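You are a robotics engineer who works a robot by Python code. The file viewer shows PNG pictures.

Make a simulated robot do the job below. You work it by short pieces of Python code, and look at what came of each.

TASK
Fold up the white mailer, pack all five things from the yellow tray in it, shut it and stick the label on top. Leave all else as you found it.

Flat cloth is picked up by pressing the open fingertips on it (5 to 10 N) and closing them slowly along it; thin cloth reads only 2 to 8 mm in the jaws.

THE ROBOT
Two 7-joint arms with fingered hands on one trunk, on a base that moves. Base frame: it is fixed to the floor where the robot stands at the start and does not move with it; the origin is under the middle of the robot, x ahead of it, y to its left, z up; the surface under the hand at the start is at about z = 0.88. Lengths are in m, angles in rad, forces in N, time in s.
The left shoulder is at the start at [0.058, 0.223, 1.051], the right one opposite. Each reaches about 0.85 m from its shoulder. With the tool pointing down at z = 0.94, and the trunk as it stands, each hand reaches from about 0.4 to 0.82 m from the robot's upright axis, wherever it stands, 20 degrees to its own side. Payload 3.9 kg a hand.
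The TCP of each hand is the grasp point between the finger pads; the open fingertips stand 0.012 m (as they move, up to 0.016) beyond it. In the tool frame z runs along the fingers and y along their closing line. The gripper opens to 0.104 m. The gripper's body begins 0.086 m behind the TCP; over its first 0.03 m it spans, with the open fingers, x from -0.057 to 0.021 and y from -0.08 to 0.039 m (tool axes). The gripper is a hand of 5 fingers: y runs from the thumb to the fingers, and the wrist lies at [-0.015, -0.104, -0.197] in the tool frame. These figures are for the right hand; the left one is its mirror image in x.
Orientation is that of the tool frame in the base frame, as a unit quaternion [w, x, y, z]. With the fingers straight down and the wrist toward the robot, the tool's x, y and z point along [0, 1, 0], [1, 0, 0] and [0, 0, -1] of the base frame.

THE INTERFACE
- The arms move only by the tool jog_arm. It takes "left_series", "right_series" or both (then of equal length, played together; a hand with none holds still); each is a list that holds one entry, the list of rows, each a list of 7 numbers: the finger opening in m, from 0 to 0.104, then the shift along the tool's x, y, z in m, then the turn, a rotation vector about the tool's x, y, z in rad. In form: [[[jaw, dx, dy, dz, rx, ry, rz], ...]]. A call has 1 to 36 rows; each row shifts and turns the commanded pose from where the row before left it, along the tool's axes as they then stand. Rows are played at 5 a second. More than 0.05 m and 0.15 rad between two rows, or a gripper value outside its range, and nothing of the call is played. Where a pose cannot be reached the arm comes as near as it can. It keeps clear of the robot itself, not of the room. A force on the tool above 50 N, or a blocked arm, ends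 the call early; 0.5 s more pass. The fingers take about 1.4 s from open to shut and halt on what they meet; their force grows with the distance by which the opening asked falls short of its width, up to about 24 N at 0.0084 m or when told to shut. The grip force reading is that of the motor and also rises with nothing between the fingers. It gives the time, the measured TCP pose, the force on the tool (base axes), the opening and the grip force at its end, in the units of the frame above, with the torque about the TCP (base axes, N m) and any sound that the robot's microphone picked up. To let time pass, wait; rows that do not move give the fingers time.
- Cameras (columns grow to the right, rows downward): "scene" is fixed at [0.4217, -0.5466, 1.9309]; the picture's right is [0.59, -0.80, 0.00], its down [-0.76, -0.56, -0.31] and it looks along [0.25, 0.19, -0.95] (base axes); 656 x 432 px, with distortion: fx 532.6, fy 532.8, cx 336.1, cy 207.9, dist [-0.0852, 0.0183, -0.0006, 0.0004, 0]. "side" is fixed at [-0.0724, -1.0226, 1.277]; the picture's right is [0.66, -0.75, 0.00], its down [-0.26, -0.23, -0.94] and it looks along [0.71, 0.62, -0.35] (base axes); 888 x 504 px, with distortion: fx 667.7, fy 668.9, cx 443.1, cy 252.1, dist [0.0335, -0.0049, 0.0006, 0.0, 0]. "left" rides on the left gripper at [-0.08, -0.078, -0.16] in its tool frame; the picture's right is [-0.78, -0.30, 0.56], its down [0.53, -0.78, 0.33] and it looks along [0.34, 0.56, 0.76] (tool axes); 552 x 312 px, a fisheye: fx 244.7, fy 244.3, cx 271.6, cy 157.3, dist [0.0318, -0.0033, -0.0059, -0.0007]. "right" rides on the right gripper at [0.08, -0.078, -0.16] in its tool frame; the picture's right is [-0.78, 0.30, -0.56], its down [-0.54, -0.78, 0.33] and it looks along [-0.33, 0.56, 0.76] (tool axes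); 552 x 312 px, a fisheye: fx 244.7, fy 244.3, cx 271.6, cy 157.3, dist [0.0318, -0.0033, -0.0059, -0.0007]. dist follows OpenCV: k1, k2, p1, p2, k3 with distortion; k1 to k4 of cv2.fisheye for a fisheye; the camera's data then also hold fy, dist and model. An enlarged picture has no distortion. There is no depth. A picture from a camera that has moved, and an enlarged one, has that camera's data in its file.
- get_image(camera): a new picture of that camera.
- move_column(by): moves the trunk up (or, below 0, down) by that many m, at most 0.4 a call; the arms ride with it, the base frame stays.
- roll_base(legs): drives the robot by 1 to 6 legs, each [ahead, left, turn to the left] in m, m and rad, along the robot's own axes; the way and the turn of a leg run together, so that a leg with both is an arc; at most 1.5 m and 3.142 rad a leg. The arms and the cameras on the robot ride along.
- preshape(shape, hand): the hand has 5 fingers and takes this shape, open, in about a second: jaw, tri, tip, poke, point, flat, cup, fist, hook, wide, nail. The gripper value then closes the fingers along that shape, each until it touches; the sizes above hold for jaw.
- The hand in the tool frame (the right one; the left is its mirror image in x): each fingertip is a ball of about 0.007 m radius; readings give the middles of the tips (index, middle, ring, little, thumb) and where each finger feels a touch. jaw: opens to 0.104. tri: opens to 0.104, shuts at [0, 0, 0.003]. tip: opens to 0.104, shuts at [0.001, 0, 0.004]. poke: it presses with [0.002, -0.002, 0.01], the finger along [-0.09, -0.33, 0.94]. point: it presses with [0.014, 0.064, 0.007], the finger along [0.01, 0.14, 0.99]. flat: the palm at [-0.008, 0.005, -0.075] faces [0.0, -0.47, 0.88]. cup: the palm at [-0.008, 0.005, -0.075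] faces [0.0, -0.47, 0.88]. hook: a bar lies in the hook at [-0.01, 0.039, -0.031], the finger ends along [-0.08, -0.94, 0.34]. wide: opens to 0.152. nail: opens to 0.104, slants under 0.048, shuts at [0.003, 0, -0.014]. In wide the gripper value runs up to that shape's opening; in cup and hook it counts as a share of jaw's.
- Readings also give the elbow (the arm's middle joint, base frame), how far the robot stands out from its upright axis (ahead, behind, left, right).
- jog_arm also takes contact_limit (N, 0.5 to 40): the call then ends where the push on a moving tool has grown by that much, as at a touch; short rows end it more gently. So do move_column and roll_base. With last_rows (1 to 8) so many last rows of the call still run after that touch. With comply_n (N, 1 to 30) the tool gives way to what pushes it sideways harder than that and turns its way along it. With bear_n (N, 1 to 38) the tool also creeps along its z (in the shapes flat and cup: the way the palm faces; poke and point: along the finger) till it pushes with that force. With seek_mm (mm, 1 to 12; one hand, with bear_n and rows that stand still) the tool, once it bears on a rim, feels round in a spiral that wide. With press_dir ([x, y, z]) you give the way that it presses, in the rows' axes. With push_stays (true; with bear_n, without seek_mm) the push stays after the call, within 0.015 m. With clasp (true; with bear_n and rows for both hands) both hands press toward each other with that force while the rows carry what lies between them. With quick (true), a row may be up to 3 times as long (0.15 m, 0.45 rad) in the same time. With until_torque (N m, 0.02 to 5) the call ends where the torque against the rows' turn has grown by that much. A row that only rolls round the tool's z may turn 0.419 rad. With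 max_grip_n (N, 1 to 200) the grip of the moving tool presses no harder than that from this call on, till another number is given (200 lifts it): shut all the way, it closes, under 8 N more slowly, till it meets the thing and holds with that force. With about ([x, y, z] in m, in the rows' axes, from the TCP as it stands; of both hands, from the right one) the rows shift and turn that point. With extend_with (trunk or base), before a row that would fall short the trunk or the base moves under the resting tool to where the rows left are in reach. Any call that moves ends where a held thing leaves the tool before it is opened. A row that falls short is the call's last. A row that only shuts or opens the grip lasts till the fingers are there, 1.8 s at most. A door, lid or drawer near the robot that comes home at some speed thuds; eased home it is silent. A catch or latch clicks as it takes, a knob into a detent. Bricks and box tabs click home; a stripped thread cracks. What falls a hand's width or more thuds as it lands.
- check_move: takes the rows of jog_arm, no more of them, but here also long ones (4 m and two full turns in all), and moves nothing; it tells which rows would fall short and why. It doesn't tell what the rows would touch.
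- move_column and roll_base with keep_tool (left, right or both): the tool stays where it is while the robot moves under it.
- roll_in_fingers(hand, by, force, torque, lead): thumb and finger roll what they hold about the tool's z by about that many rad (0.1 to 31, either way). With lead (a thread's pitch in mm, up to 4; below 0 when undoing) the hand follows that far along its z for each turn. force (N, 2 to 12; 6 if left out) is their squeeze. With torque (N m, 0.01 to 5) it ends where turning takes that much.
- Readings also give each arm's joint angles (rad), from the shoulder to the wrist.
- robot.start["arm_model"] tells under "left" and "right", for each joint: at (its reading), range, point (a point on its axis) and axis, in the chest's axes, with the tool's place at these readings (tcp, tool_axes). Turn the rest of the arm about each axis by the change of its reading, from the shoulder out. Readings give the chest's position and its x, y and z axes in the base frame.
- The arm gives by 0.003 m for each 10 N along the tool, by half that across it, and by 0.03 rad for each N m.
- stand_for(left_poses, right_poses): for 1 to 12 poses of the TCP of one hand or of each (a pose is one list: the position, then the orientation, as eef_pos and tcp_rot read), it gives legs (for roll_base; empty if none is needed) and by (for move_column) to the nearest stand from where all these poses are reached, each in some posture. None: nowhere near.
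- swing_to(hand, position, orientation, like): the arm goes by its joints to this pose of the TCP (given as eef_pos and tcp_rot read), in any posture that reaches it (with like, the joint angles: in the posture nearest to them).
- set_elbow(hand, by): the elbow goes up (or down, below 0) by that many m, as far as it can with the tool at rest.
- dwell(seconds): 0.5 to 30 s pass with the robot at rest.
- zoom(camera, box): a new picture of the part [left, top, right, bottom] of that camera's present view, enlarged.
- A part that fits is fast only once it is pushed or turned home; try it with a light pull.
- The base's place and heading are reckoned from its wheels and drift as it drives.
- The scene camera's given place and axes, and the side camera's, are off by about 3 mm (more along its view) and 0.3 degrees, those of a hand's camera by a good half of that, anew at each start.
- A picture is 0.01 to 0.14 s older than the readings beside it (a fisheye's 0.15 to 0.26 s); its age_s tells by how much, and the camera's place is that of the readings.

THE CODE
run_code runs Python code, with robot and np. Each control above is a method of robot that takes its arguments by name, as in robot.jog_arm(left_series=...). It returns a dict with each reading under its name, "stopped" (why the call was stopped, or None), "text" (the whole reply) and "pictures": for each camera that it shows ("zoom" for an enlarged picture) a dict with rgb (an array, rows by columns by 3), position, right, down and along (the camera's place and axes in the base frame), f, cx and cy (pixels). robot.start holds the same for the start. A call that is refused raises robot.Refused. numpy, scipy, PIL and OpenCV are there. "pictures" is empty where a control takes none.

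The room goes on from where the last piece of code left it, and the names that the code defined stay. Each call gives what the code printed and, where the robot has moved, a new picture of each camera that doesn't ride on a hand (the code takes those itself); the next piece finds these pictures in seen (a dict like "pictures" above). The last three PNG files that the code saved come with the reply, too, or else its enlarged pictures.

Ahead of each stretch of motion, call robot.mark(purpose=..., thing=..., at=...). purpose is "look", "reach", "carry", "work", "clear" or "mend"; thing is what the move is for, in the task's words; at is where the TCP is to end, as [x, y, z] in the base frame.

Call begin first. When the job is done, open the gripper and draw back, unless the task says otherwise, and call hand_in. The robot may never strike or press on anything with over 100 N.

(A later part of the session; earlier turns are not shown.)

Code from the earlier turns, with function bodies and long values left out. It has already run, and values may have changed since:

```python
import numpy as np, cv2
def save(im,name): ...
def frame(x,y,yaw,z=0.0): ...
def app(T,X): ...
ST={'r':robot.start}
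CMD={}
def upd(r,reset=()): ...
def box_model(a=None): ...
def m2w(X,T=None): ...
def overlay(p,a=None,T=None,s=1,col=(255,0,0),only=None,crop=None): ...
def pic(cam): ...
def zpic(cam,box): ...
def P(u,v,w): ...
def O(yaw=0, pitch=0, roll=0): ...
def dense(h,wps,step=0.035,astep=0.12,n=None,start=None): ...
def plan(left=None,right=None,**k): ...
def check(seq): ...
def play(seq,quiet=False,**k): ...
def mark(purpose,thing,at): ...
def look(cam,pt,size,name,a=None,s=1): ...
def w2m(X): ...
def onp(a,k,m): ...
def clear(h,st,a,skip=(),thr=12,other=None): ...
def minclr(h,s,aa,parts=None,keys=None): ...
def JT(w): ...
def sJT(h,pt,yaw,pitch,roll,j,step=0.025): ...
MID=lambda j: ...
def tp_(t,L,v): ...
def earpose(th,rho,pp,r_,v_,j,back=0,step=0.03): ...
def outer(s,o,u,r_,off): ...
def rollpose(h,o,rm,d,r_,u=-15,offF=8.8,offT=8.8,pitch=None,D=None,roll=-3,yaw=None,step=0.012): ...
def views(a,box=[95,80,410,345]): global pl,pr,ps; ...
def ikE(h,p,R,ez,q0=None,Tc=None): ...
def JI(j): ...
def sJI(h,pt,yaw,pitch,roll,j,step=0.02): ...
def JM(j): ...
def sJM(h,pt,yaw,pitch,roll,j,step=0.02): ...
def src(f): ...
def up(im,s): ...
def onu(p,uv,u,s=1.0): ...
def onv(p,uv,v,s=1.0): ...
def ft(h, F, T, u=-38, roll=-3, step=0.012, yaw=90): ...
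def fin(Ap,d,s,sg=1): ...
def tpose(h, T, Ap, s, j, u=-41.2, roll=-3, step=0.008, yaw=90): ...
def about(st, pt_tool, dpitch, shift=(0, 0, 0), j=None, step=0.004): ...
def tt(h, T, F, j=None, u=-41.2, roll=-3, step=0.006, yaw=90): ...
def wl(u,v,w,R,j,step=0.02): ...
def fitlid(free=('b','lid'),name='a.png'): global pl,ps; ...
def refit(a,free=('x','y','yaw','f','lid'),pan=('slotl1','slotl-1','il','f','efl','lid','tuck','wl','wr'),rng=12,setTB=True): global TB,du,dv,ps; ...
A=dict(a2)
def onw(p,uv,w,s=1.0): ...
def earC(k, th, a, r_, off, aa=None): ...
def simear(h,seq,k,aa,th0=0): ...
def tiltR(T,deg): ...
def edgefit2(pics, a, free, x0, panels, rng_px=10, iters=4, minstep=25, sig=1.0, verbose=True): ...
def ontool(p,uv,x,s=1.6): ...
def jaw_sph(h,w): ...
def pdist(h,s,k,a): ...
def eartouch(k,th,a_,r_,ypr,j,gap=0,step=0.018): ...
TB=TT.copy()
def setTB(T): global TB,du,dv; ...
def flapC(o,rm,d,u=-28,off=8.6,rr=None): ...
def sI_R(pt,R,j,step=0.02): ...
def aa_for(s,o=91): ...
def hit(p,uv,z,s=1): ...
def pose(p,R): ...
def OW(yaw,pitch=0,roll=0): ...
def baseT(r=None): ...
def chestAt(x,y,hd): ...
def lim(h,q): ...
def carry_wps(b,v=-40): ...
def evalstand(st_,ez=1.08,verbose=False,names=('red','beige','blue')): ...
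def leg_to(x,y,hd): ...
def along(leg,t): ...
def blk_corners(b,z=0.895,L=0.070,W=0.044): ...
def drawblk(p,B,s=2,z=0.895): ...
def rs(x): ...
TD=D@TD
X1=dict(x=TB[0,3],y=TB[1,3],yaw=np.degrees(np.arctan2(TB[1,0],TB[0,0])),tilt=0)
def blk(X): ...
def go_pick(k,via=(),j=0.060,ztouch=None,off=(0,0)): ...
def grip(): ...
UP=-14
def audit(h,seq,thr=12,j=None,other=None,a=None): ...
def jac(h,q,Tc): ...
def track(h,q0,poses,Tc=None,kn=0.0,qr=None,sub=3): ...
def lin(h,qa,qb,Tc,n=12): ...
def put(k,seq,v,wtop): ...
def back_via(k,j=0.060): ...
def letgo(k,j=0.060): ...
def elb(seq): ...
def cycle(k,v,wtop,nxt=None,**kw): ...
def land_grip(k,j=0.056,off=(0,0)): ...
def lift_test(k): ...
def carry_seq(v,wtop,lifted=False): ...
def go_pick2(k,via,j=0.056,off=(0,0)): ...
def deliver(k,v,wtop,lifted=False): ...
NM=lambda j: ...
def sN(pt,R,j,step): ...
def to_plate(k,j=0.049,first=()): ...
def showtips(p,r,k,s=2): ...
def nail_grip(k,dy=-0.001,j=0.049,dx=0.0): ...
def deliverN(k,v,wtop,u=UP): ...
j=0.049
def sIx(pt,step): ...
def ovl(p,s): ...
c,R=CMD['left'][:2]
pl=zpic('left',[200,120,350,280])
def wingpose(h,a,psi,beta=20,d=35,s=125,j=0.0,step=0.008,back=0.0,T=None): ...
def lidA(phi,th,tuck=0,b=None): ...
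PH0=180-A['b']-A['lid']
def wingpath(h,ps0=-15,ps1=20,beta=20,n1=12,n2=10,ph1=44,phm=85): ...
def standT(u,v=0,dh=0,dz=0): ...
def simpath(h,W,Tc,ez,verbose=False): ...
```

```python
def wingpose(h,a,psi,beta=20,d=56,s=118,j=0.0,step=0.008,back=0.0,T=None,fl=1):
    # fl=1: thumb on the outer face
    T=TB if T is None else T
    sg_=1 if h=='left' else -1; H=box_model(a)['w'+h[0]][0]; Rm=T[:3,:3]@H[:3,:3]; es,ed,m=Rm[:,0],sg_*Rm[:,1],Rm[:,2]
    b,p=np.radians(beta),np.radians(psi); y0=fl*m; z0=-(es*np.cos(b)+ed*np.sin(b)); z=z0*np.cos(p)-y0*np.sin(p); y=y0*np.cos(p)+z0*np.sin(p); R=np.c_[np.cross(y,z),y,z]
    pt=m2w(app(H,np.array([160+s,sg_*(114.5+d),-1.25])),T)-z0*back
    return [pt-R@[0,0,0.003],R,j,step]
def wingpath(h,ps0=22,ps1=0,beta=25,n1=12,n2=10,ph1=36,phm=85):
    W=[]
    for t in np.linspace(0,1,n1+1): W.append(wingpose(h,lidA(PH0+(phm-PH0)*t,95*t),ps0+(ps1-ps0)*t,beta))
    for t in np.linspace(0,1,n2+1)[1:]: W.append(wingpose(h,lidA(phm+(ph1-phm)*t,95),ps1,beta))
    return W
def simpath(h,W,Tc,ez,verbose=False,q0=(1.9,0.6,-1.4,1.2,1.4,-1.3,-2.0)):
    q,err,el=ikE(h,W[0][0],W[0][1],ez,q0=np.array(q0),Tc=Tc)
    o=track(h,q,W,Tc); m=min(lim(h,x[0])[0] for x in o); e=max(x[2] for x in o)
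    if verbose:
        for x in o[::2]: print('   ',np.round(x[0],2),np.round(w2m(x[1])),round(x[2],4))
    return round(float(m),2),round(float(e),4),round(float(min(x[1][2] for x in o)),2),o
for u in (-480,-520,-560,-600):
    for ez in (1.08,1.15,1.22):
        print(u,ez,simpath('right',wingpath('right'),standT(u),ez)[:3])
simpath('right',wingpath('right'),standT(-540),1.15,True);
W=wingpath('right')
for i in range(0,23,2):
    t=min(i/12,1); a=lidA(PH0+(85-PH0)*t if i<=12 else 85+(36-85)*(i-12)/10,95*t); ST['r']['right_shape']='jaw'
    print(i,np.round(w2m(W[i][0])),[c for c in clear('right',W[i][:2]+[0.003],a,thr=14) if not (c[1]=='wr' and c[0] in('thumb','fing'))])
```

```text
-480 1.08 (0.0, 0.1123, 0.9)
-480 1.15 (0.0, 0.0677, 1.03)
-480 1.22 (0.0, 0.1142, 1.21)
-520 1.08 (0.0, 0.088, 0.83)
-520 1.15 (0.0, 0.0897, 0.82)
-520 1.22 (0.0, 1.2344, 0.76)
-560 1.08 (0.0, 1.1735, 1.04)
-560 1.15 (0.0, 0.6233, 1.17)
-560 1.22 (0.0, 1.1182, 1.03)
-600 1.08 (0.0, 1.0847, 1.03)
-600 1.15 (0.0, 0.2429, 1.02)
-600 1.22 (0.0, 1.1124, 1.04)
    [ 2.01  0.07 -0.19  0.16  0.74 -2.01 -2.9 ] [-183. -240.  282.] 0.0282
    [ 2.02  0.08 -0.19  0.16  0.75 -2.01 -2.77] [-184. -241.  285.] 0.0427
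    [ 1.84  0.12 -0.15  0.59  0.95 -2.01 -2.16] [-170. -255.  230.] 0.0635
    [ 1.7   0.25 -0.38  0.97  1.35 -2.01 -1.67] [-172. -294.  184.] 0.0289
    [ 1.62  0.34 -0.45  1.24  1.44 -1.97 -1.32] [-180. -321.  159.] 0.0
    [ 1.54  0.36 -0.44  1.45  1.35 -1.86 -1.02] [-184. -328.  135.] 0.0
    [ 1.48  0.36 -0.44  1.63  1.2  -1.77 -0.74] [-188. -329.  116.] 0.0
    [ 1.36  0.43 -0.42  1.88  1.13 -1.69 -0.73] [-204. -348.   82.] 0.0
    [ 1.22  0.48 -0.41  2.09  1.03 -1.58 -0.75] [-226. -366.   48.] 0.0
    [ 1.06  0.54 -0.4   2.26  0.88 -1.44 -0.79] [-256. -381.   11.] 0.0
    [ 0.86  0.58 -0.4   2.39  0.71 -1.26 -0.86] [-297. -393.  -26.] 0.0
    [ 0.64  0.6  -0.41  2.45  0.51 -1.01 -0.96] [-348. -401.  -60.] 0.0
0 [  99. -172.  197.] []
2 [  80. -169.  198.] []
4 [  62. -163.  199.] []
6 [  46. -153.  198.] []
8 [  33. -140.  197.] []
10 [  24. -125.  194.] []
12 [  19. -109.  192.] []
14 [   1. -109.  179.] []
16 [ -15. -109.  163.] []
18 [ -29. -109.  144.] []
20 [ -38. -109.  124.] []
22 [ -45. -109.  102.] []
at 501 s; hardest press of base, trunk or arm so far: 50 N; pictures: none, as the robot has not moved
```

```python
def prefold(h,ps0=-15,ps1=20,beta=20,n1=12,phm=92,thm=100):
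    return [wingpose(h,lidA(PH0+(phm-PH0)*t,thm*t),ps0+(ps1-ps0)*t,beta,d=35,s=124,fl=-1) for t in np.linspace(0,1,n1+1)]
def wpush(h,a,d=55,s=118,off=8.6,yaw=15,pitch=15,roll=25,j=0.06,step=0.008):
    sg_=1 if h=='left' else -1; pt=onp(a,'w'+h[0],(160+s,sg_*(114.5+d),-1.25-off)); return sJI(h,pt,-sg_*yaw,pitch,-sg_*roll,j,step)
def closepath(h,**k):
    AS=[lidA(92,50)]+[lidA(92-6*t,50+45*t) for t in np.linspace(0,1,5)[1:]]+[lidA(86-53*t,95) for t in np.linspace(0,1,9)[1:]]
    return [wpush(h,a,**k) for a in AS],AS
def tuckT(phi,th,L,v=0,off=9.5,pitch=20,j=0.104,step=0.008,b=None,yaw=0):
    a=lidA(phi,90,th,b); return sJT('right',onp(a,'tuck',(320+L,v,-1.25-off)),yaw,pitch,0,j,step),a
def smooth(h,W,start): return dense(h,W,start=start,astep=0.12)
for u in (-500,-540,-580):
  for ez in (1.08,1.15):
    W1=prefold('right'); W2,AS=closepath('right')
    up=wingpose('right',lidA(92,60),0,20,d=35,s=124,fl=-1,back=0.035,j=0.05)
    W3=[tuckT(40,t,62-t*0.08)[0] for t in range(0,110,15)]
    full=W1+smooth('right',[up[:3]+[0.03],wpush('right',lidA(92,50),off=25,step=0.03)],W1[-1][:3])+W2+smooth('right',[[W2[-1][0]+P(0,-25,90)-P(0,0,0),W2[-1][1],0.1,0.03],tuckT(40,0,62,off=30,step=0.03)[0]],W2[-1][:3])+W3
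    res=simpath('right',full,standT(u),ez,q0=(1.9,0.6,-1.4,1.2,1.4,-1.3,0.9)); print(u,ez,res[:3],[ (i,lim('right',x[0])) for i,x in enumerate(res[3]) if lim('right',x[0])[0]<0.1][::3],len(W1),len(full))
for x in simpath('right',full,standT(-560),1.15,q0=(1.9,0.6,-1.4,1.2,1.4,-1.3,0.9))[3][::3]: print('   ',np.round(x[0],2),np.round(w2m(x[1])),round(x[2],4))
for w,a in zip(W2,AS): print(np.round(w2m(w[0])),clear('right',w,a,thr=12))
```

```text
-500 1.08 (0.0, 0.0031, 1.07) [(5, (np.float64(0.05), 5)), (8, (np.float64(0.0), 5)), (11, (np.float64(0.0), 5)), (14, (np.float64(0.01), 5)), (17, (np.float64(0.09), 5))] 13 61
-500 1.15 (0.02, 0.0, 1.08) [(10, (np.float64(0.07), 5)), (13, (np.float64(0.02), 5)), (16, (np.float64(0.08), 5))] 13 61
-540 1.08 (0.0, 0.0044, 1.07) [(6, (np.float64(0.04), 5)), (9, (np.float64(0.0), 5)), (12, (np.float64(0.0), 5)), (15, (np.float64(0.05), 5))] 13 61
-540 1.15 (0.05, 0.0, 1.08) [(11, (np.float64(0.08), 5)), (14, (np.float64(0.08), 5))] 13 61
-580 1.08 (0.0, 0.007, 1.04) [(7, (np.float64(0.04), 5)), (10, (np.float64(0.0), 5)), (13, (np.float64(0.0), 5)), (16, (np.float64(0.07), 5))] 13 61
-580 1.15 (0.1, 0.0, 1.08) [] 13 61
    [ 2.07  0.65 -1.5   1.35  1.41 -1.14  0.96] [-255. -401.  268.] 0.0
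    [ 2.17  0.54 -1.59  1.36  1.32 -1.41  1.4 ] [-248. -372.  298.] 0.0
    [ 2.21  0.41 -1.63  1.27  1.36 -1.65  1.76] [-238. -333.  315.] 0.0
    [ 2.21  0.3  -1.63  1.14  1.42 -1.83  2.12] [-229. -298.  321.] 0.0
    [ 2.2   0.22 -1.61  1.03  1.49 -1.93  2.51] [-222. -270.  319.] 0.0
    [ 2.26  0.28 -1.64  1.15  1.4  -1.87  2.2 ] [-234. -292.  334.] 0.0
    [ 2.29  0.4  -1.65  1.33  1.33 -1.76  1.93] [-248. -327.  338.] 0.0
    [ 2.26  0.6  -1.6   1.55  1.29 -1.52  1.7 ] [-269. -389.  317.] 0.0
    [ 2.19  0.79 -1.54  1.66  1.33 -1.26  1.37] [-292. -438.  284.] 0.0
    [ 2.07  0.92 -1.48  1.66  1.51 -1.01  0.92] [-311. -469.  248.] 0.0
    [ 1.97  0.98 -1.43  1.67  1.68 -0.9   0.58] [-318. -481.  226.] 0.0
    [ 2.    0.99 -1.44  1.8   1.6  -0.89  0.74] [-322. -482.  229.] 0.0
    [ 1.99  1.04 -1.46  1.95  1.51 -0.87  0.87] [-334. -492.  223.] 0.0
    [ 1.94  1.11 -1.5   2.09  1.4  -0.82  0.96] [-352. -505.  210.] 0.0
    [ 1.86  1.16 -1.54  2.18  1.26 -0.74  1.04] [-363. -513.  195.] 0.0
    [ 2.02  1.17 -1.44  2.08  1.57 -0.9   0.86] [-373. -515.  219.] 0.0
    [ 2.2   0.95 -1.45  2.02  1.39 -1.18  1.1 ] [-327. -474.  271.] 0.0
    [ 2.33  0.5  -1.53  1.78  1.24 -1.42  1.3 ] [-267. -359.  342.] 0.0
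    [ 2.34  0.34 -1.58  1.76  1.18 -1.5   1.44] [-253. -311.  353.] 0.0
    [ 2.28  0.36 -1.63  1.87  1.11 -1.5   1.55] [-244. -315.  338.] 0.0
    [ 2.21  0.35 -1.69  1.84  1.02 -1.43  1.56] [-232. -313.  318.] 0.0
[  21. -172.  187.] [('fing', 'wr', 0)]
[  11. -164.  186.] [('fing', 'wr', -1)]
[   2. -155.  185.] [('fing', 'wr', -1)]
[  -5. -145.  183.] [('fing', 'wr', -1)]
[ -10. -134.  181.] [('fing', 'wr', -1)]
[ -22. -134.  173.] [('fing', 'wr', -1)]
[ -34. -134.  164.] [('fing', 'wr', -1)]
[ -45. -134.  153.] [('fing', 'wr', -1)]
[ -54. -134.  141.] [('fing', 'wr', -1)]
[ -62. -134.  128.] [('fing', 'wr', -1)]
[ -68. -134.  114.] [('fing', 'wr', -1)]
[ -72. -134.  100.] [('fing', 'wr', -1)]
[ -75. -134.   85.] [('fing', 'efr', 7), ('fing', 'wr', -1), ('fing', 'or', 3), ('fing', 'ir', 7)]
at 501 s; hardest press of base, trunk or arm so far: 50 N; pictures: none, as the robot has not moved
```

```python
def prefold(h,ps0=-12,ps1=22,b0=20,b1=30,n1=12,phm=92,thm=100,d=35,s=124,j=0.0):
    return [wingpose(h,lidA(PH0+(phm-PH0)*t,thm*t),ps0+(ps1-ps0)*t,b0+(b1-b0)*t,d=d,s=s,fl=-1,j=j) for t in np.linspace(0,1,n1+1)]
for u in (-540,-580):
  for b in (20,30,38):
    print(u,b,[simpath('right',prefold('right',b0=b,b1=b),standT(u),ez,q0=(1.9,0.6,-1.4,1.2,1.4,-1.3,0.9))[:2] for ez in (1.1,1.15,1.2)])
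WR=prefold('right',b0=30,b1=30); WLf=prefold('left',b0=30,b1=30)
sh0=ST['r']['left_shape']; ST['r']['left_shape']='jaw'
for i in (0,4,8,10,12):
    t=i/12; a=lidA(PH0+(92-PH0)*t,100*t); print(i,np.round(w2m(WR[i][0])),[c for c in clear('right',WR[i][:2]+[0.003],a,thr=14,other=WLf[i][:2]+[0.003])])
for u in (-540,-580):
  for yaw,pitch,roll,v in ((-90,20,20,45),(-80,25,25,50),(-70,25,25,50)):
    st=sJI('left',P(96,v,50),yaw,pitch,roll,0.07); q,err,el=ikE('left',st[0],st[1],1.08,q0=np.array([1.8,0.3,-1.3,1.0,1.4,-1.2,0.3]),Tc=standT(u))
    print(u,yaw,pitch,roll,np.round(q,2),round(err,4),np.round(w2m(el)),np.round(w2m(st[0]+st[1]@JT(0.07))),clear('left',st,lidA(42,90),thr=10))
ST['r']['left_shape']=sh0
```

```text
-540 20 [(0.0, 0.0029), (0.08, 0.0), (0.33, 0.0)]
-540 30 [(0.0, 0.0014), (0.23, 0.0), (0.3, 0.0)]
-540 38 [(0.06, 0.0), (0.13, 0.0), (0.17, 0.0)]
-580 20 [(0.0, 0.0045), (0.12, 0.0), (0.35, 0.0)]
-580 30 [(0.02, 0.0), (0.29, 0.0), (0.27, 0.0)]
-580 38 [(0.13, 0.0), (0.23, 0.0), (0.07, 0.0)]
0 [ 101. -151.  203.] [('thumb', 'wr', 0), ('fing', 'wr', 0)]
4 [  78. -145.  205.] [('thumb', 'wr', 0), ('fing', 'wr', 0)]
8 [  61. -129.  205.] [('thumb', 'wr', 0), ('fing', 'wr', 0)]
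10 [  57. -119.  205.] [('thumb', 'wr', 0), ('fing', 'wr', -1)]
12 [  55. -109.  204.] [('thumb', 'wr', 0), ('fing', 'wr', -1)]
-540 -90 20 20 [ 1.83  0.61 -1.72  1.21  2.54 -0.79 -1.44] 0.0 [-216.  399.  198.] [102. 125.  23.] [('palm', 'lid', 1), ('palm', 'wl', 2), ('thumb', 'b', 7), ('thumb', 'ebl', 8), ('thumb', 'ol', 5), ('blob', 'b', 8), ('blob', 'ebl', 7), ('blob', 'ol', 3), ('blob', 'il', 9), ('fing', 'b', -7), ('fing', 'lid', -9)]
-540 -80 25 25 [ 1.85  0.75 -1.79  1.5   2.4  -0.39 -1.25] 0.0 [-242.  434.  198.] [ 88. 127.  17.] [('palm', 'lid', -16), ('palm', 'wl', -15), ('thumb', 'b', -2), ('thumb', 'ebl', -1), ('thumb', 'ol', -4), ('thumb', 'il', 5), ('blob', 'ebl', 5), ('blob', 'ol', 2), ('blob', 'il', 8), ('fing', 'b', -9), ('fing', 'lid', -10)]
-540 -70 25 25 [ 1.85  0.78 -1.78  1.66  1.59 -0.29 -0.37] 0.0 [-249.  443.  198.] [ 75. 125.  17.] [('palm', 'lid', -20), ('palm', 'wl', -16), ('thumb', 'base', 9), ('thumb', 'b', -1), ('thumb', 'ebl', -6), ('thumb', 'ol', -8), ('thumb', 'il', -3), ('blob', 'ebl', -4), ('blob', 'wl', 1), ('blob', 'ol', -7), ('blob', 'il', -1), ('fing', 'b', -9), ('fing', 'lid', -11)]
-580 -90 20 20 [ 1.83  0.48 -1.75  0.93  2.66 -0.9  -1.57] 0.0 [-235.  359.  198.] [102. 125.  23.] [('palm', 'lid', 1), ('palm', 'wl', 2), ('thumb', 'b', 7), ('thumb', 'ebl', 8), ('thumb', 'ol', 5), ('blob', 'b', 8), ('blob', 'ebl', 7), ('blob', 'ol', 3), ('blob', 'il', 9), ('fing', 'b', -7), ('fing', 'lid', -9)]
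-580 -80 25 25 [ 1.84  0.64 -1.8   1.28  2.59 -0.47 -1.43] 0.0 [-261.  407.  198.] [ 88. 127.  17.] [('palm', 'lid', -16), ('palm', 'wl', -15), ('thumb', 'b', -2), ('thumb', 'ebl', -1), ('thumb', 'ol', -4), ('thumb', 'il', 5), ('blob', 'ebl', 5), ('blob', 'ol', 2), ('blob', 'il', 8), ('fing', 'b', -9), ('fing', 'lid', -10)]
-580 -70 25 25 [ 1.84  0.69 -1.79  1.47  1.95 -0.3  -0.73] 0.0 [-270.  420.  198.] [ 75. 125.  17.] [('palm', 'lid', -20), ('palm', 'wl', -16), ('thumb', 'base', 9), ('thumb', 'b', -1), ('thumb', 'ebl', -6), ('thumb', 'ol', -8), ('thumb', 'il', -3), ('blob', 'ebl', -4), ('blob', 'wl', 1), ('blob', 'ol', -7), ('blob', 'il', -1), ('fing', 'b', -9), ('fing', 'lid', -11)]
at 501 s; hardest press of base, trunk or arm so far: 50 N; pictures: none, as the robot has not moved
```

```python
p_=P(-570,0,0); STD=(p_[0],p_[1],X1['yaw']); Tb0=baseT(); Tb1=frame(STD[0],STD[1],np.radians(STD[2]))
def rp(x,y,z,yaw,pitch,roll,j,step=0.04,T=None): T=Tb0 if T is None else T; return [app(T,np.array([x,y,z])),T[:3,:3]@OW(yaw,pitch,roll),j,step]
c,R=CMD['left'][:2]
Lw=[[c+[0,0,0.003],R,0.049,0.001],[c+[0,0,0.016],R,0.052,0.012],wl(UP,40,75,O(-90),0.06,0.035),wl(UP-10,85,130,O(-85,4),0.07,0.04),wl(0,215,200,O(-55,10,-12),0.07,0.04),rp(0.50,0.25,1.135,0,14,-25,0.07)]
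Rw=[rp(0.50,-0.25,1.135,0,14,25,0.07)]
seq=plan(left=Lw,right=Rw,astep=0.14); c=check(seq)
print(audit('left',seq,thr=20),audit('right',seq,thr=25))
print(min(min([d for p_,k,d in clear('left',a_,A,thr=100,other=b_) if k.startswith('HAND')]+[999]) for a_,b_ in zip(seq['left'],seq['right'])))
Q={}
for h in seq:
    o=track(h,ST['r'][h+'_joint angles'],seq[h]); Q[h]=o[-1][0]; print(h,np.round(o[-1][0],2),np.round(o[-1][1],3),min(x[1][2] for x in o),max(x[2] for x in o))
    W=prefold(h,b0=25,b1=30); st0=[app(Tb1@np.linalg.inv(Tb0),seq[h][-1][0]),(Tb1@np.linalg.inv(Tb0))[:3,:3]@seq[h][-1][1],0.07]
    full=dense(h,[wingpose(h,A,-12,25,d=35,s=124,fl=-1,back=0.05,j=0.035,step=0.03),W[0]],start=st0)+W
    o=track(h,Q[h],full,chestAt(*STD)); print('   then',[ (np.round(x[1][2],2),lim(h,x[0])[0]) for x in o[::3]])
lg=leg_to(*STD); print(lg)
for t in np.linspace(0,1,6):
    M=along(lg,t)@np.linalg.inv(baseT())
    print(round(t,1),np.round(along(lg,t)[:2,3],3),[(h,minclr(h,[app(M,seq[h][-1][0]),M[:3,:3]@seq[h][-1][1],0.104],A)) for h in CMD])
```

```text
17 rows; every row is in reach
left fingertips at the last pose, as now bent (base frame): [[0.618, 0.105, 1.154], [0.584, 0.138, 1.182], [0.585, 0.155, 1.18], [0.586, 0.168, 1.18], [0.565, 0.113, 1.141]]
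right fingertips at the last pose, as now bent (base frame): [[0.559, -0.393, 1.143], [0.558, -0.408, 1.136], [0.556, -0.424, 1.133], [0.556, -0.444, 1.138], [0.486, -0.388, 1.124]]
{('thumb', 'base'): (18, 0), ('index', 'base'): (18, 0), ('blob', 'il'): (14, 2), ('blob', 'efl'): (17, 2), ('thumb', 'il'): (16, 4), ('thumb', 'efl'): (20, 4)} {}
999
left [ 1.94  1.19 -1.01  1.93  1.56 -1.32  0.9 ] [0.33  0.412 1.087] 1.0456374047283292 2.9504581591051765e-16
   then [(np.float64(1.1), np.float64(0.7)), (np.float64(1.12), np.float64(0.71)), (np.float64(1.13), np.float64(0.69)), (np.float64(1.12), np.float64(0.71)), (np.float64(1.11), np.float64(0.75)), (np.float64(1.13), np.float64(0.61)), (np.float64(1.14), np.float64(0.38)), (np.float64(1.15), np.float64(0.19)), (np.float64(1.15), np.float64(0.05))]
right [ 2.13  1.21 -1.26  1.93  1.61 -1.23  0.91] [ 0.167 -0.619  1.107] 1.08012037924844 3.188872858294072e-16
   then [(np.float64(1.12), np.float64(0.75)), (np.float64(1.15), np.float64(0.81)), (np.float64(1.16), np.float64(0.79)), (np.float64(1.15), np.float64(0.82)), (np.float64(1.14), np.float64(0.86)), (np.float64(1.15), np.float64(0.72)), (np.float64(1.18), np.float64(0.5)), (np.float64(1.19), np.float64(0.32)), (np.float64(1.19), np.float64(0.19))]
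[-0.09384706224044732, -0.38010037939950075, 0.47712343069622964]
0.0 [ 0.063 -0.075] [('left', {}), ('right', {})]
0.2 [ 0.037 -0.149] [('left', {}), ('right', {})]
0.4 [ 0.019 -0.225] [('left', {}), ('right', {})]
0.6 [ 0.007 -0.302] [('left', {}), ('right', {})]
0.8 [ 0.003 -0.381] [('left', {}), ('right', {})]
1.0 [ 0.007 -0.459] [('left', {}), ('right', {})]
at 501 s; hardest press of base, trunk or arm so far: 50 N; pictures: scene, side
```

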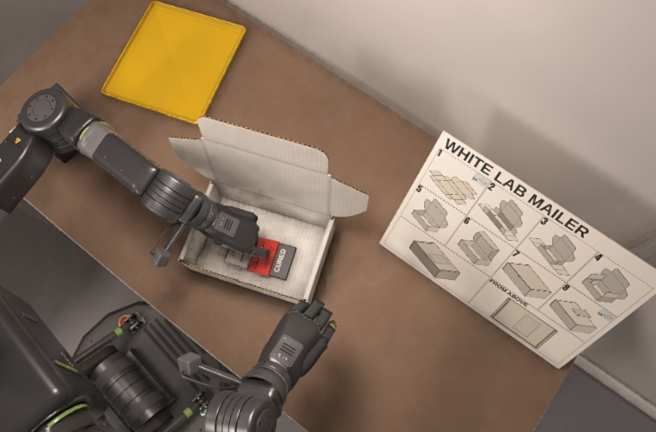

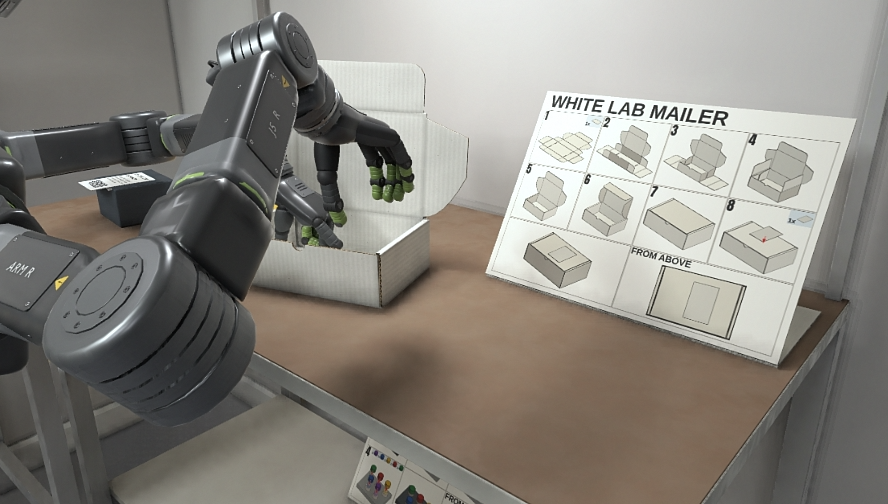

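```python
mark('clear','beige thing in the white mailer',seq['left'][-1][0])
r=play(seq,max_grip_n=200)
if not r['stopped']:
    mark('reach','lid of the white mailer',app(Tb1,np.array([0.50,0.25,1.135])))
    r=robot.preshape(shape='jaw',hand='left'); CMD['left'][2]=0.104
    r=robot.set_elbow(hand='left',by=0.04); upd(r)
    r=robot.roll_base(legs=[lg]); print(r['stopped'])
    r=robot.dwell(seconds=0.8); upd(r,['left','right']); print(r['robot x, y, heading'],r['left_elbow'],r['right_elbow'])
    pr=pic('right'); pl=pic('left'); ps=zpic('scene',[150,100,390,320])
    save(overlay(pr,A,s=2),'b.png'); save(overlay(pl,A,s=2),'c.png'); save(overlay(ps,A,s=2),'a.png')
```

```text
t 505.8 stopped None
  | left joints allow a turn about the tool's z of: [2.269, -2.618]
  | right joints allow a turn about the tool's z of: [2.618, -2.269]
  | hardest press of base, trunk or arm so far: 50 N
  | stops so far: 1
left uvz [ 170.   337.8 1134.6] F [-0.1  0.1 -0.1] w 0.0702 gf 0.1 nail q [ 1.94  1.19 -1.01  1.92  1.56 -1.33  0.9 ] cmd-meas [-1.7 -1.5  0.4] 0.2
    idx [ 205.9  318.6 1142.4] mid [ 170.9  369.2 1172. ] thumb [ 132.8  356.3 1122.3] {}
right uvz [ -63.4 -107.6 1134.4] F [ 0.1  1.  -0.9] w 0.0675 gf 0.0 jaw q [ 2.12  1.21 -1.23  1.93  1.6  -1.25  0.91] cmd-meas [ 2.  -0.2  0.6] 0.4
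    idx [ -23.6 -120.3 1143.9] mid [ -29.5 -134.7 1136.4] thumb [ -99.7  -87.4 1121.6] {}
None
[0.0067, -0.4661, 0.317] [-0.0036, 0.0807, 1.124] [0.3382, -0.9126, 1.1077]
at 512 s; hardest press of base, trunk or arm so far: 50 N; pictures: scene, side, b.png, c.png, a.png
```

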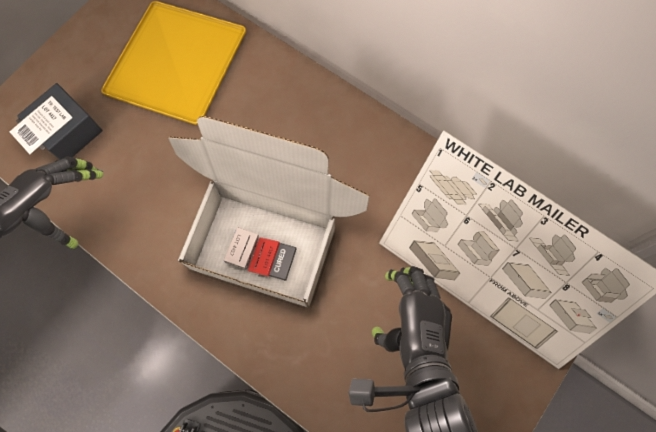

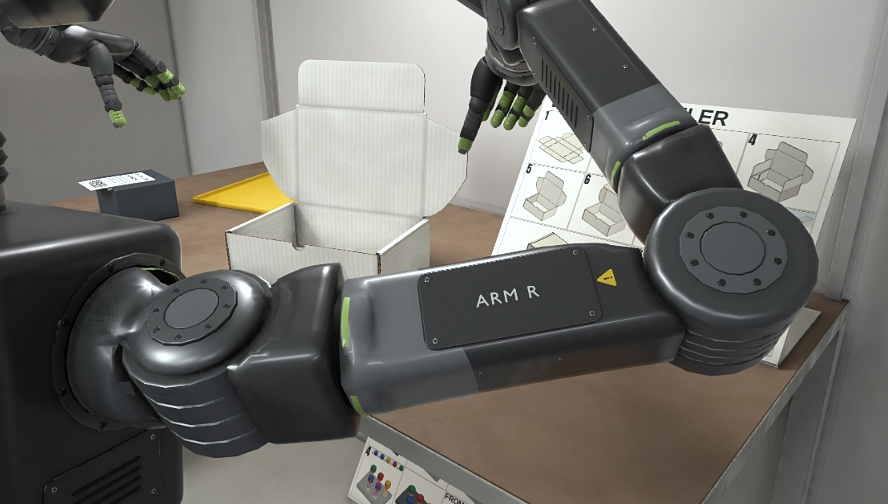

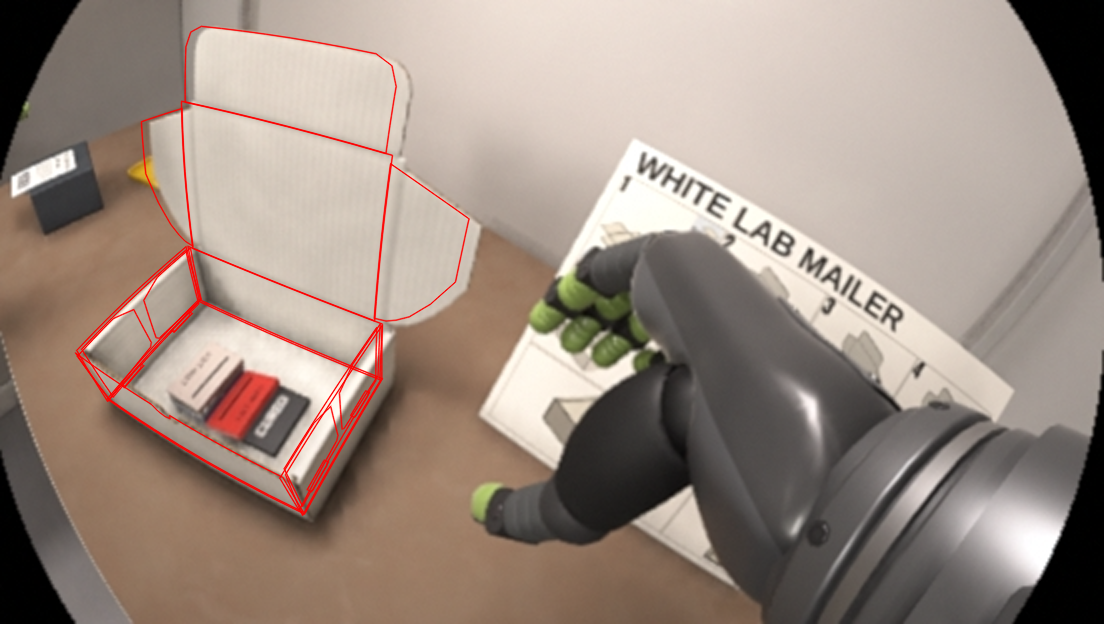

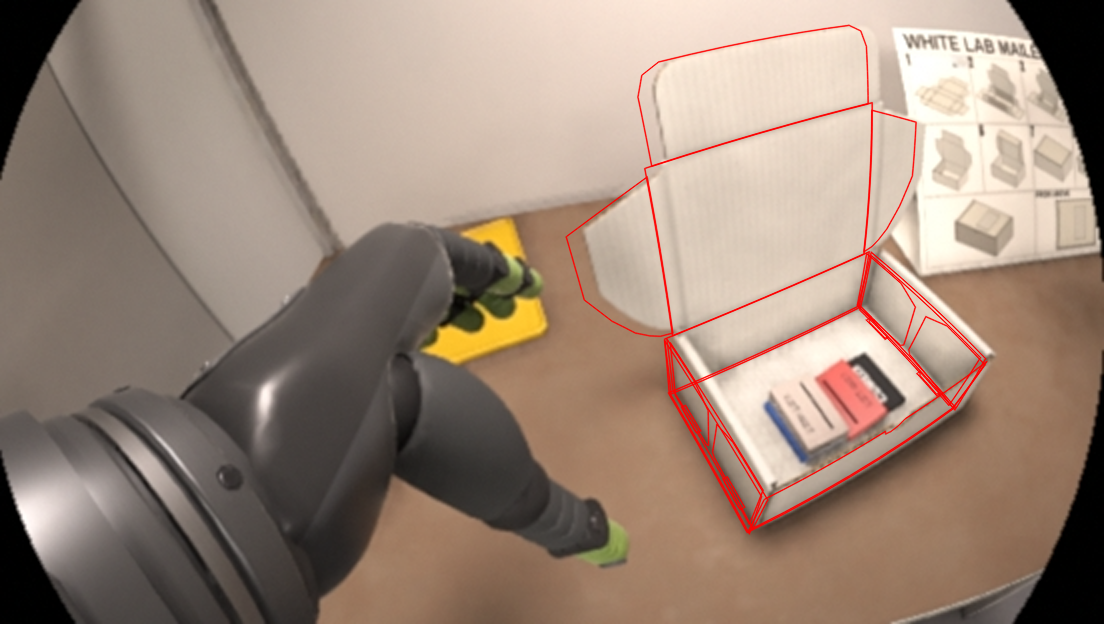

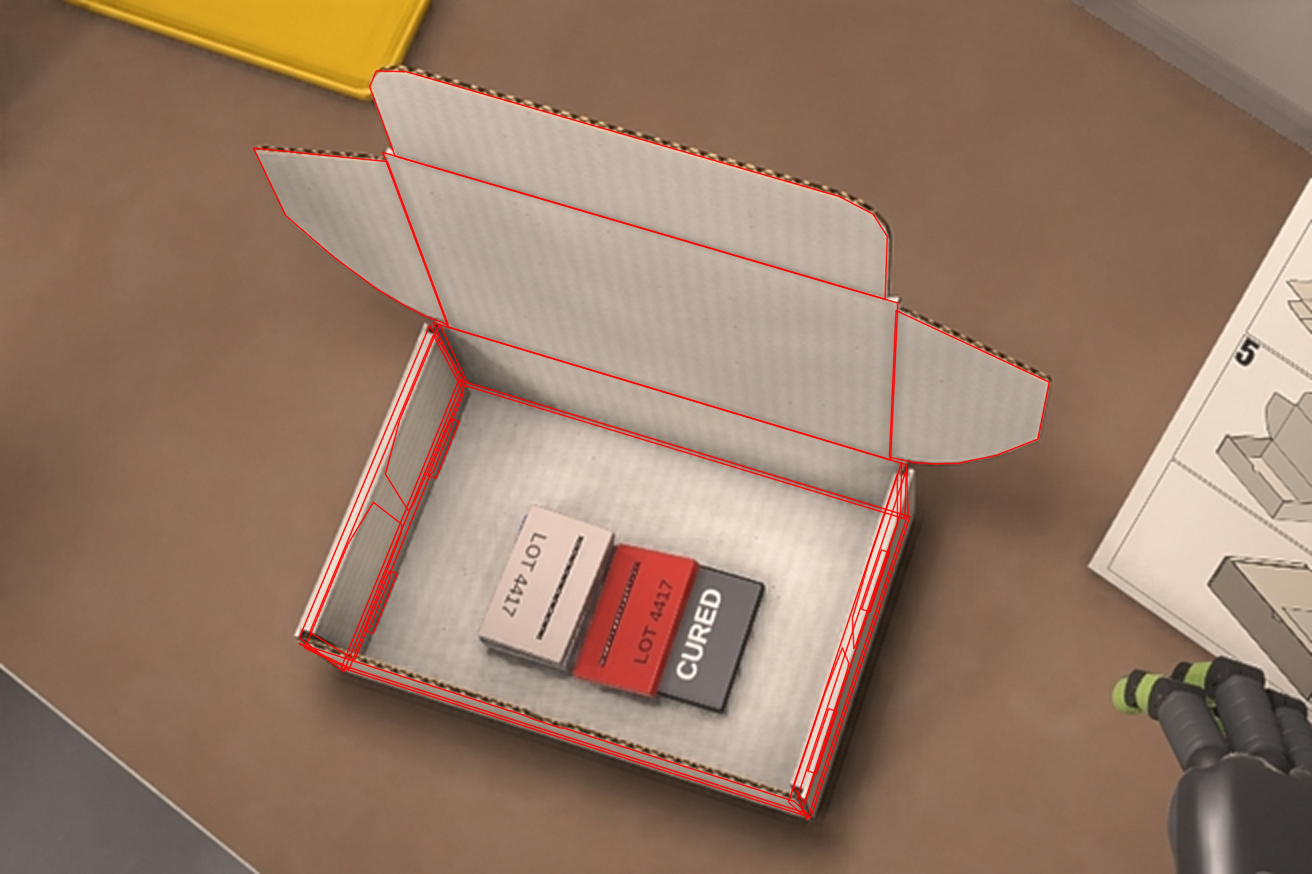

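```python
prz=zpic('right',[30,0,260,270]); plz=zpic('left',[270,0,510,280])
X0=dict(X1); X0['x']+=0.012*0.329; X0['y']-=0.012*0.944
res={}
for n,pp in (('r',[prz]),('l',[plz]),('both',[prz,plz])):
    res[n]=edgefit2(pp,A,['x','y','yaw'],X0,['wr','wl','tuck','f','or','ol'],rng_px=12,iters=6,minstep=12)
Th=res['both'][0]
save(overlay(prz,A,T=Th,s=2),'b.png'); save(overlay(plz,A,T=Th,s=2),'c.png'); print(X1)
```

```text
{'x': 0.5472, 'y': -0.279, 'yaw': 17.8156} n 261 inl 226 med 0.51
{'x': 0.5484, 'y': -0.2856, 'yaw': 18.6819} n 217 inl 201 med 0.55
{'x': 0.5473, 'y': -0.2824, 'yaw': 18.1866} n 447 inl 354 med 0.57
{'x': np.float64(0.5451638859369573), 'y': np.float64(-0.27124883928349075), 'yaw': np.float64(19.201158194838897), 'tilt': 0}
at 514 s; hardest press of base, trunk or arm so far: 50 N; pictures: b.png, c.png
```

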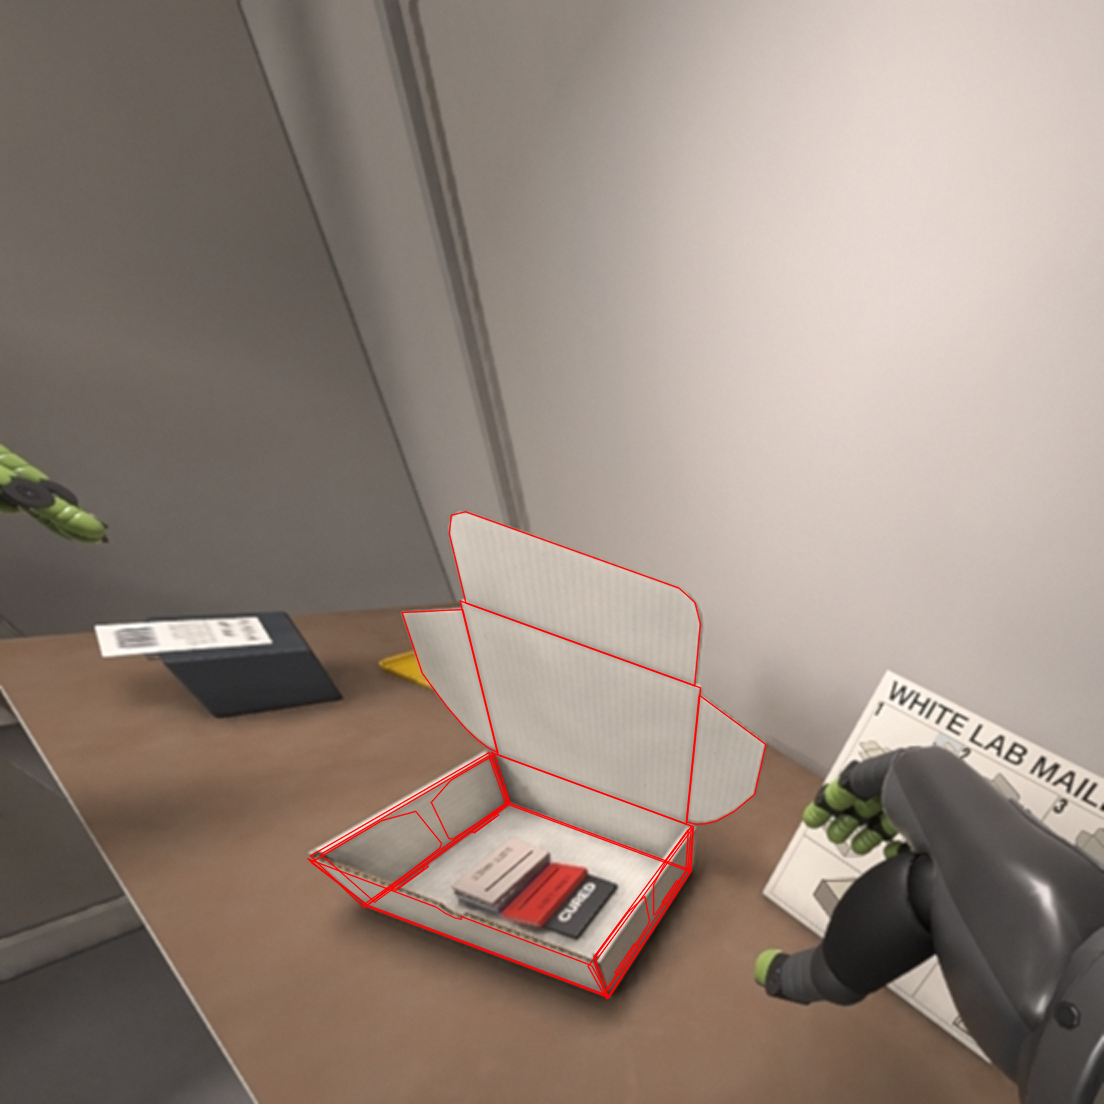

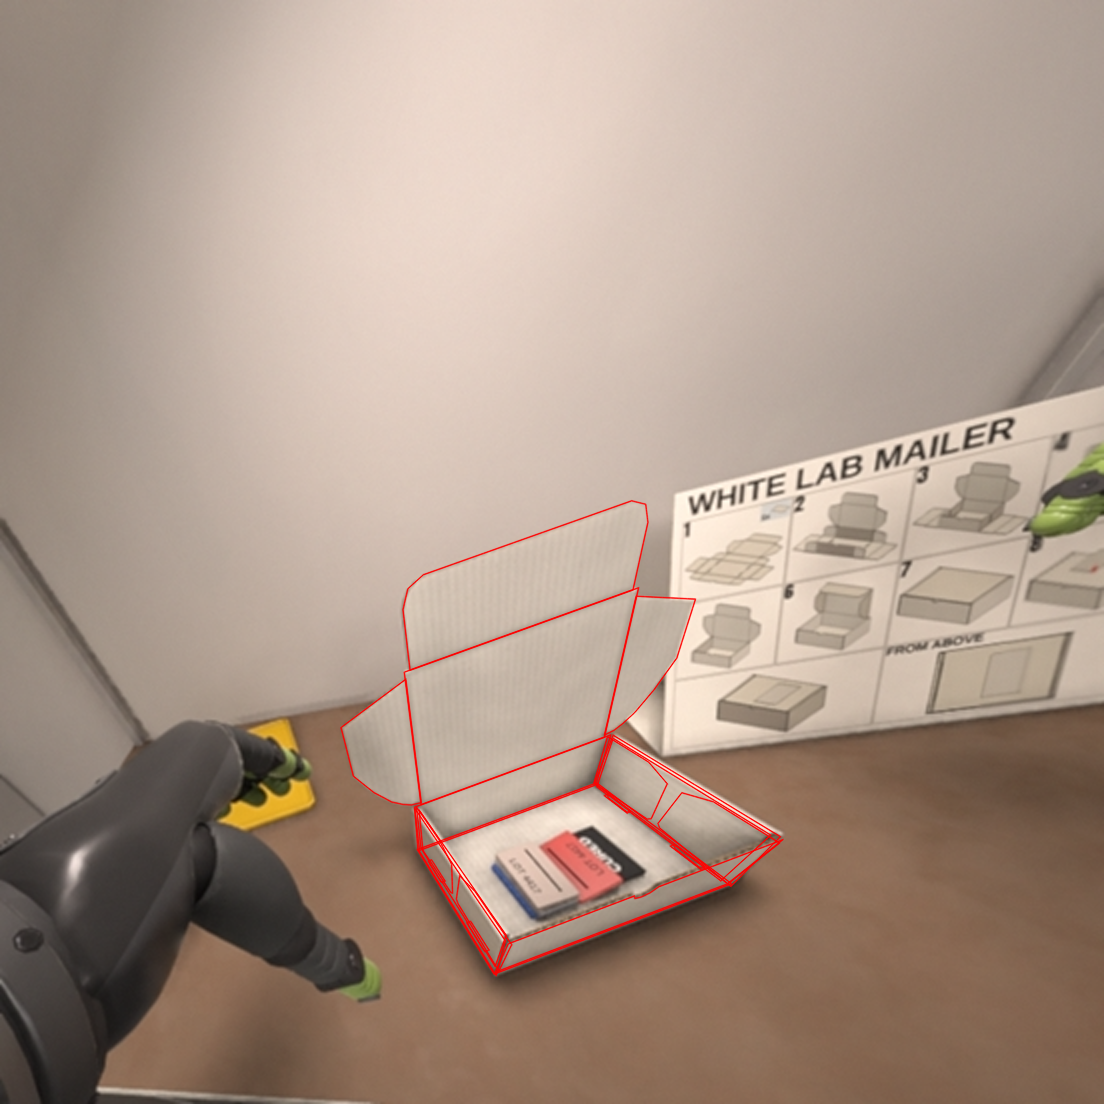

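```python
TD=Th@np.linalg.inv(TB)@TD; setTB(Th); X1=res['both'][2]; TB0=TB.copy()
PRE={h:wingpose(h,A,-12,25,d=35,s=124,fl=-1,back=0.042,j=0.034,step=0.025) for h in CMD}
Wd={}
for h in CMD:
    sg_=1 if h=='left' else -1; pp=PRE[h]
    Wd[h]=[[pp[0]+P(-55,sg_*18,18)-P(0,0,0),pp[1],0.045,0.035],pp]
seq=plan(**Wd); c=check(seq); print({h:audit(h,seq,thr=25) for h in seq})
if 'every row' in c['text'] and all(v[0]>8 for h in seq for v in audit(h,seq,thr=25).values()):
    mark('reach','wings of the mailer lid',PRE['right'][0])
    r=play(seq); r=robot.dwell(seconds=0.5); upd(r); print(r['left_elbow'],r['right_elbow'])
    prz=zpic('right',[60,0,360,300]); plz=zpic('left',[190,0,490,300])
    save(overlay(prz,A,s=2),'b.png'); save(overlay(plz,A,s=2),'c.png')
```

```text
7 rows; every row is in reach
left fingertips at the last pose, as now bent (base frame): [[0.649, -0.073, 1.127], [0.645, -0.058, 1.119], [0.639, -0.042, 1.115], [0.625, -0.026, 1.126], [0.539, -0.113, 1.118]]
right fingertips at the last pose, as now bent (base frame): [[0.739, -0.394, 1.125], [0.743, -0.409, 1.118], [0.747, -0.425, 1.114], [0.751, -0.443, 1.119], [0.658, -0.419, 1.117]]
{'left': {('thumb', 'wl'): (22, 6)}, 'right': {('thumb', 'wr'): (22, 6)}}
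t 519.0 stopped None
  | left joints allow a turn about the tool's z of: [1.222, -1.222]
  | right joints allow a turn about the tool's z of: [1.222, -1.222]
  | hardest press of base, trunk or arm so far: 50 N
  | stops so far: 1
left uvz [ 104.1  169.5 1124.8] F [-0.   0.9 -0.1] w 0.0325 gf 0.0 jaw q [ 2.24  0.65 -1.62  1.19  1.69 -1.13  0.82] cmd-meas [ 1.  -1.1 -2.3] 0.1
    idx [ 128.8  164.2 1124.7] mid [ 127.4  180.6 1118.4] thumb [  79.5  166.4 1119.9] {}
right uvz [ 105.2 -168.6 1123.3] F [-0.3 -0.1  0.5] w 0.035 gf 0.1 jaw q [ 2.11  0.6  -1.39  1.18  1.52 -1.23  0.86] cmd-meas [-0.1  0.1 -0.8] 0.2
    idx [ 129.7 -164.  1123.3] mid [ 128.9 -179.1 1116.8] thumb [  80.9 -165.3 1119. ] {}
[0.1684, 0.011, 1.1743] [0.4352, -0.74, 1.1543]
at 519 s; hardest press of base, trunk or arm so far: 50 N; pictures: scene, side, b.png, c.png
```

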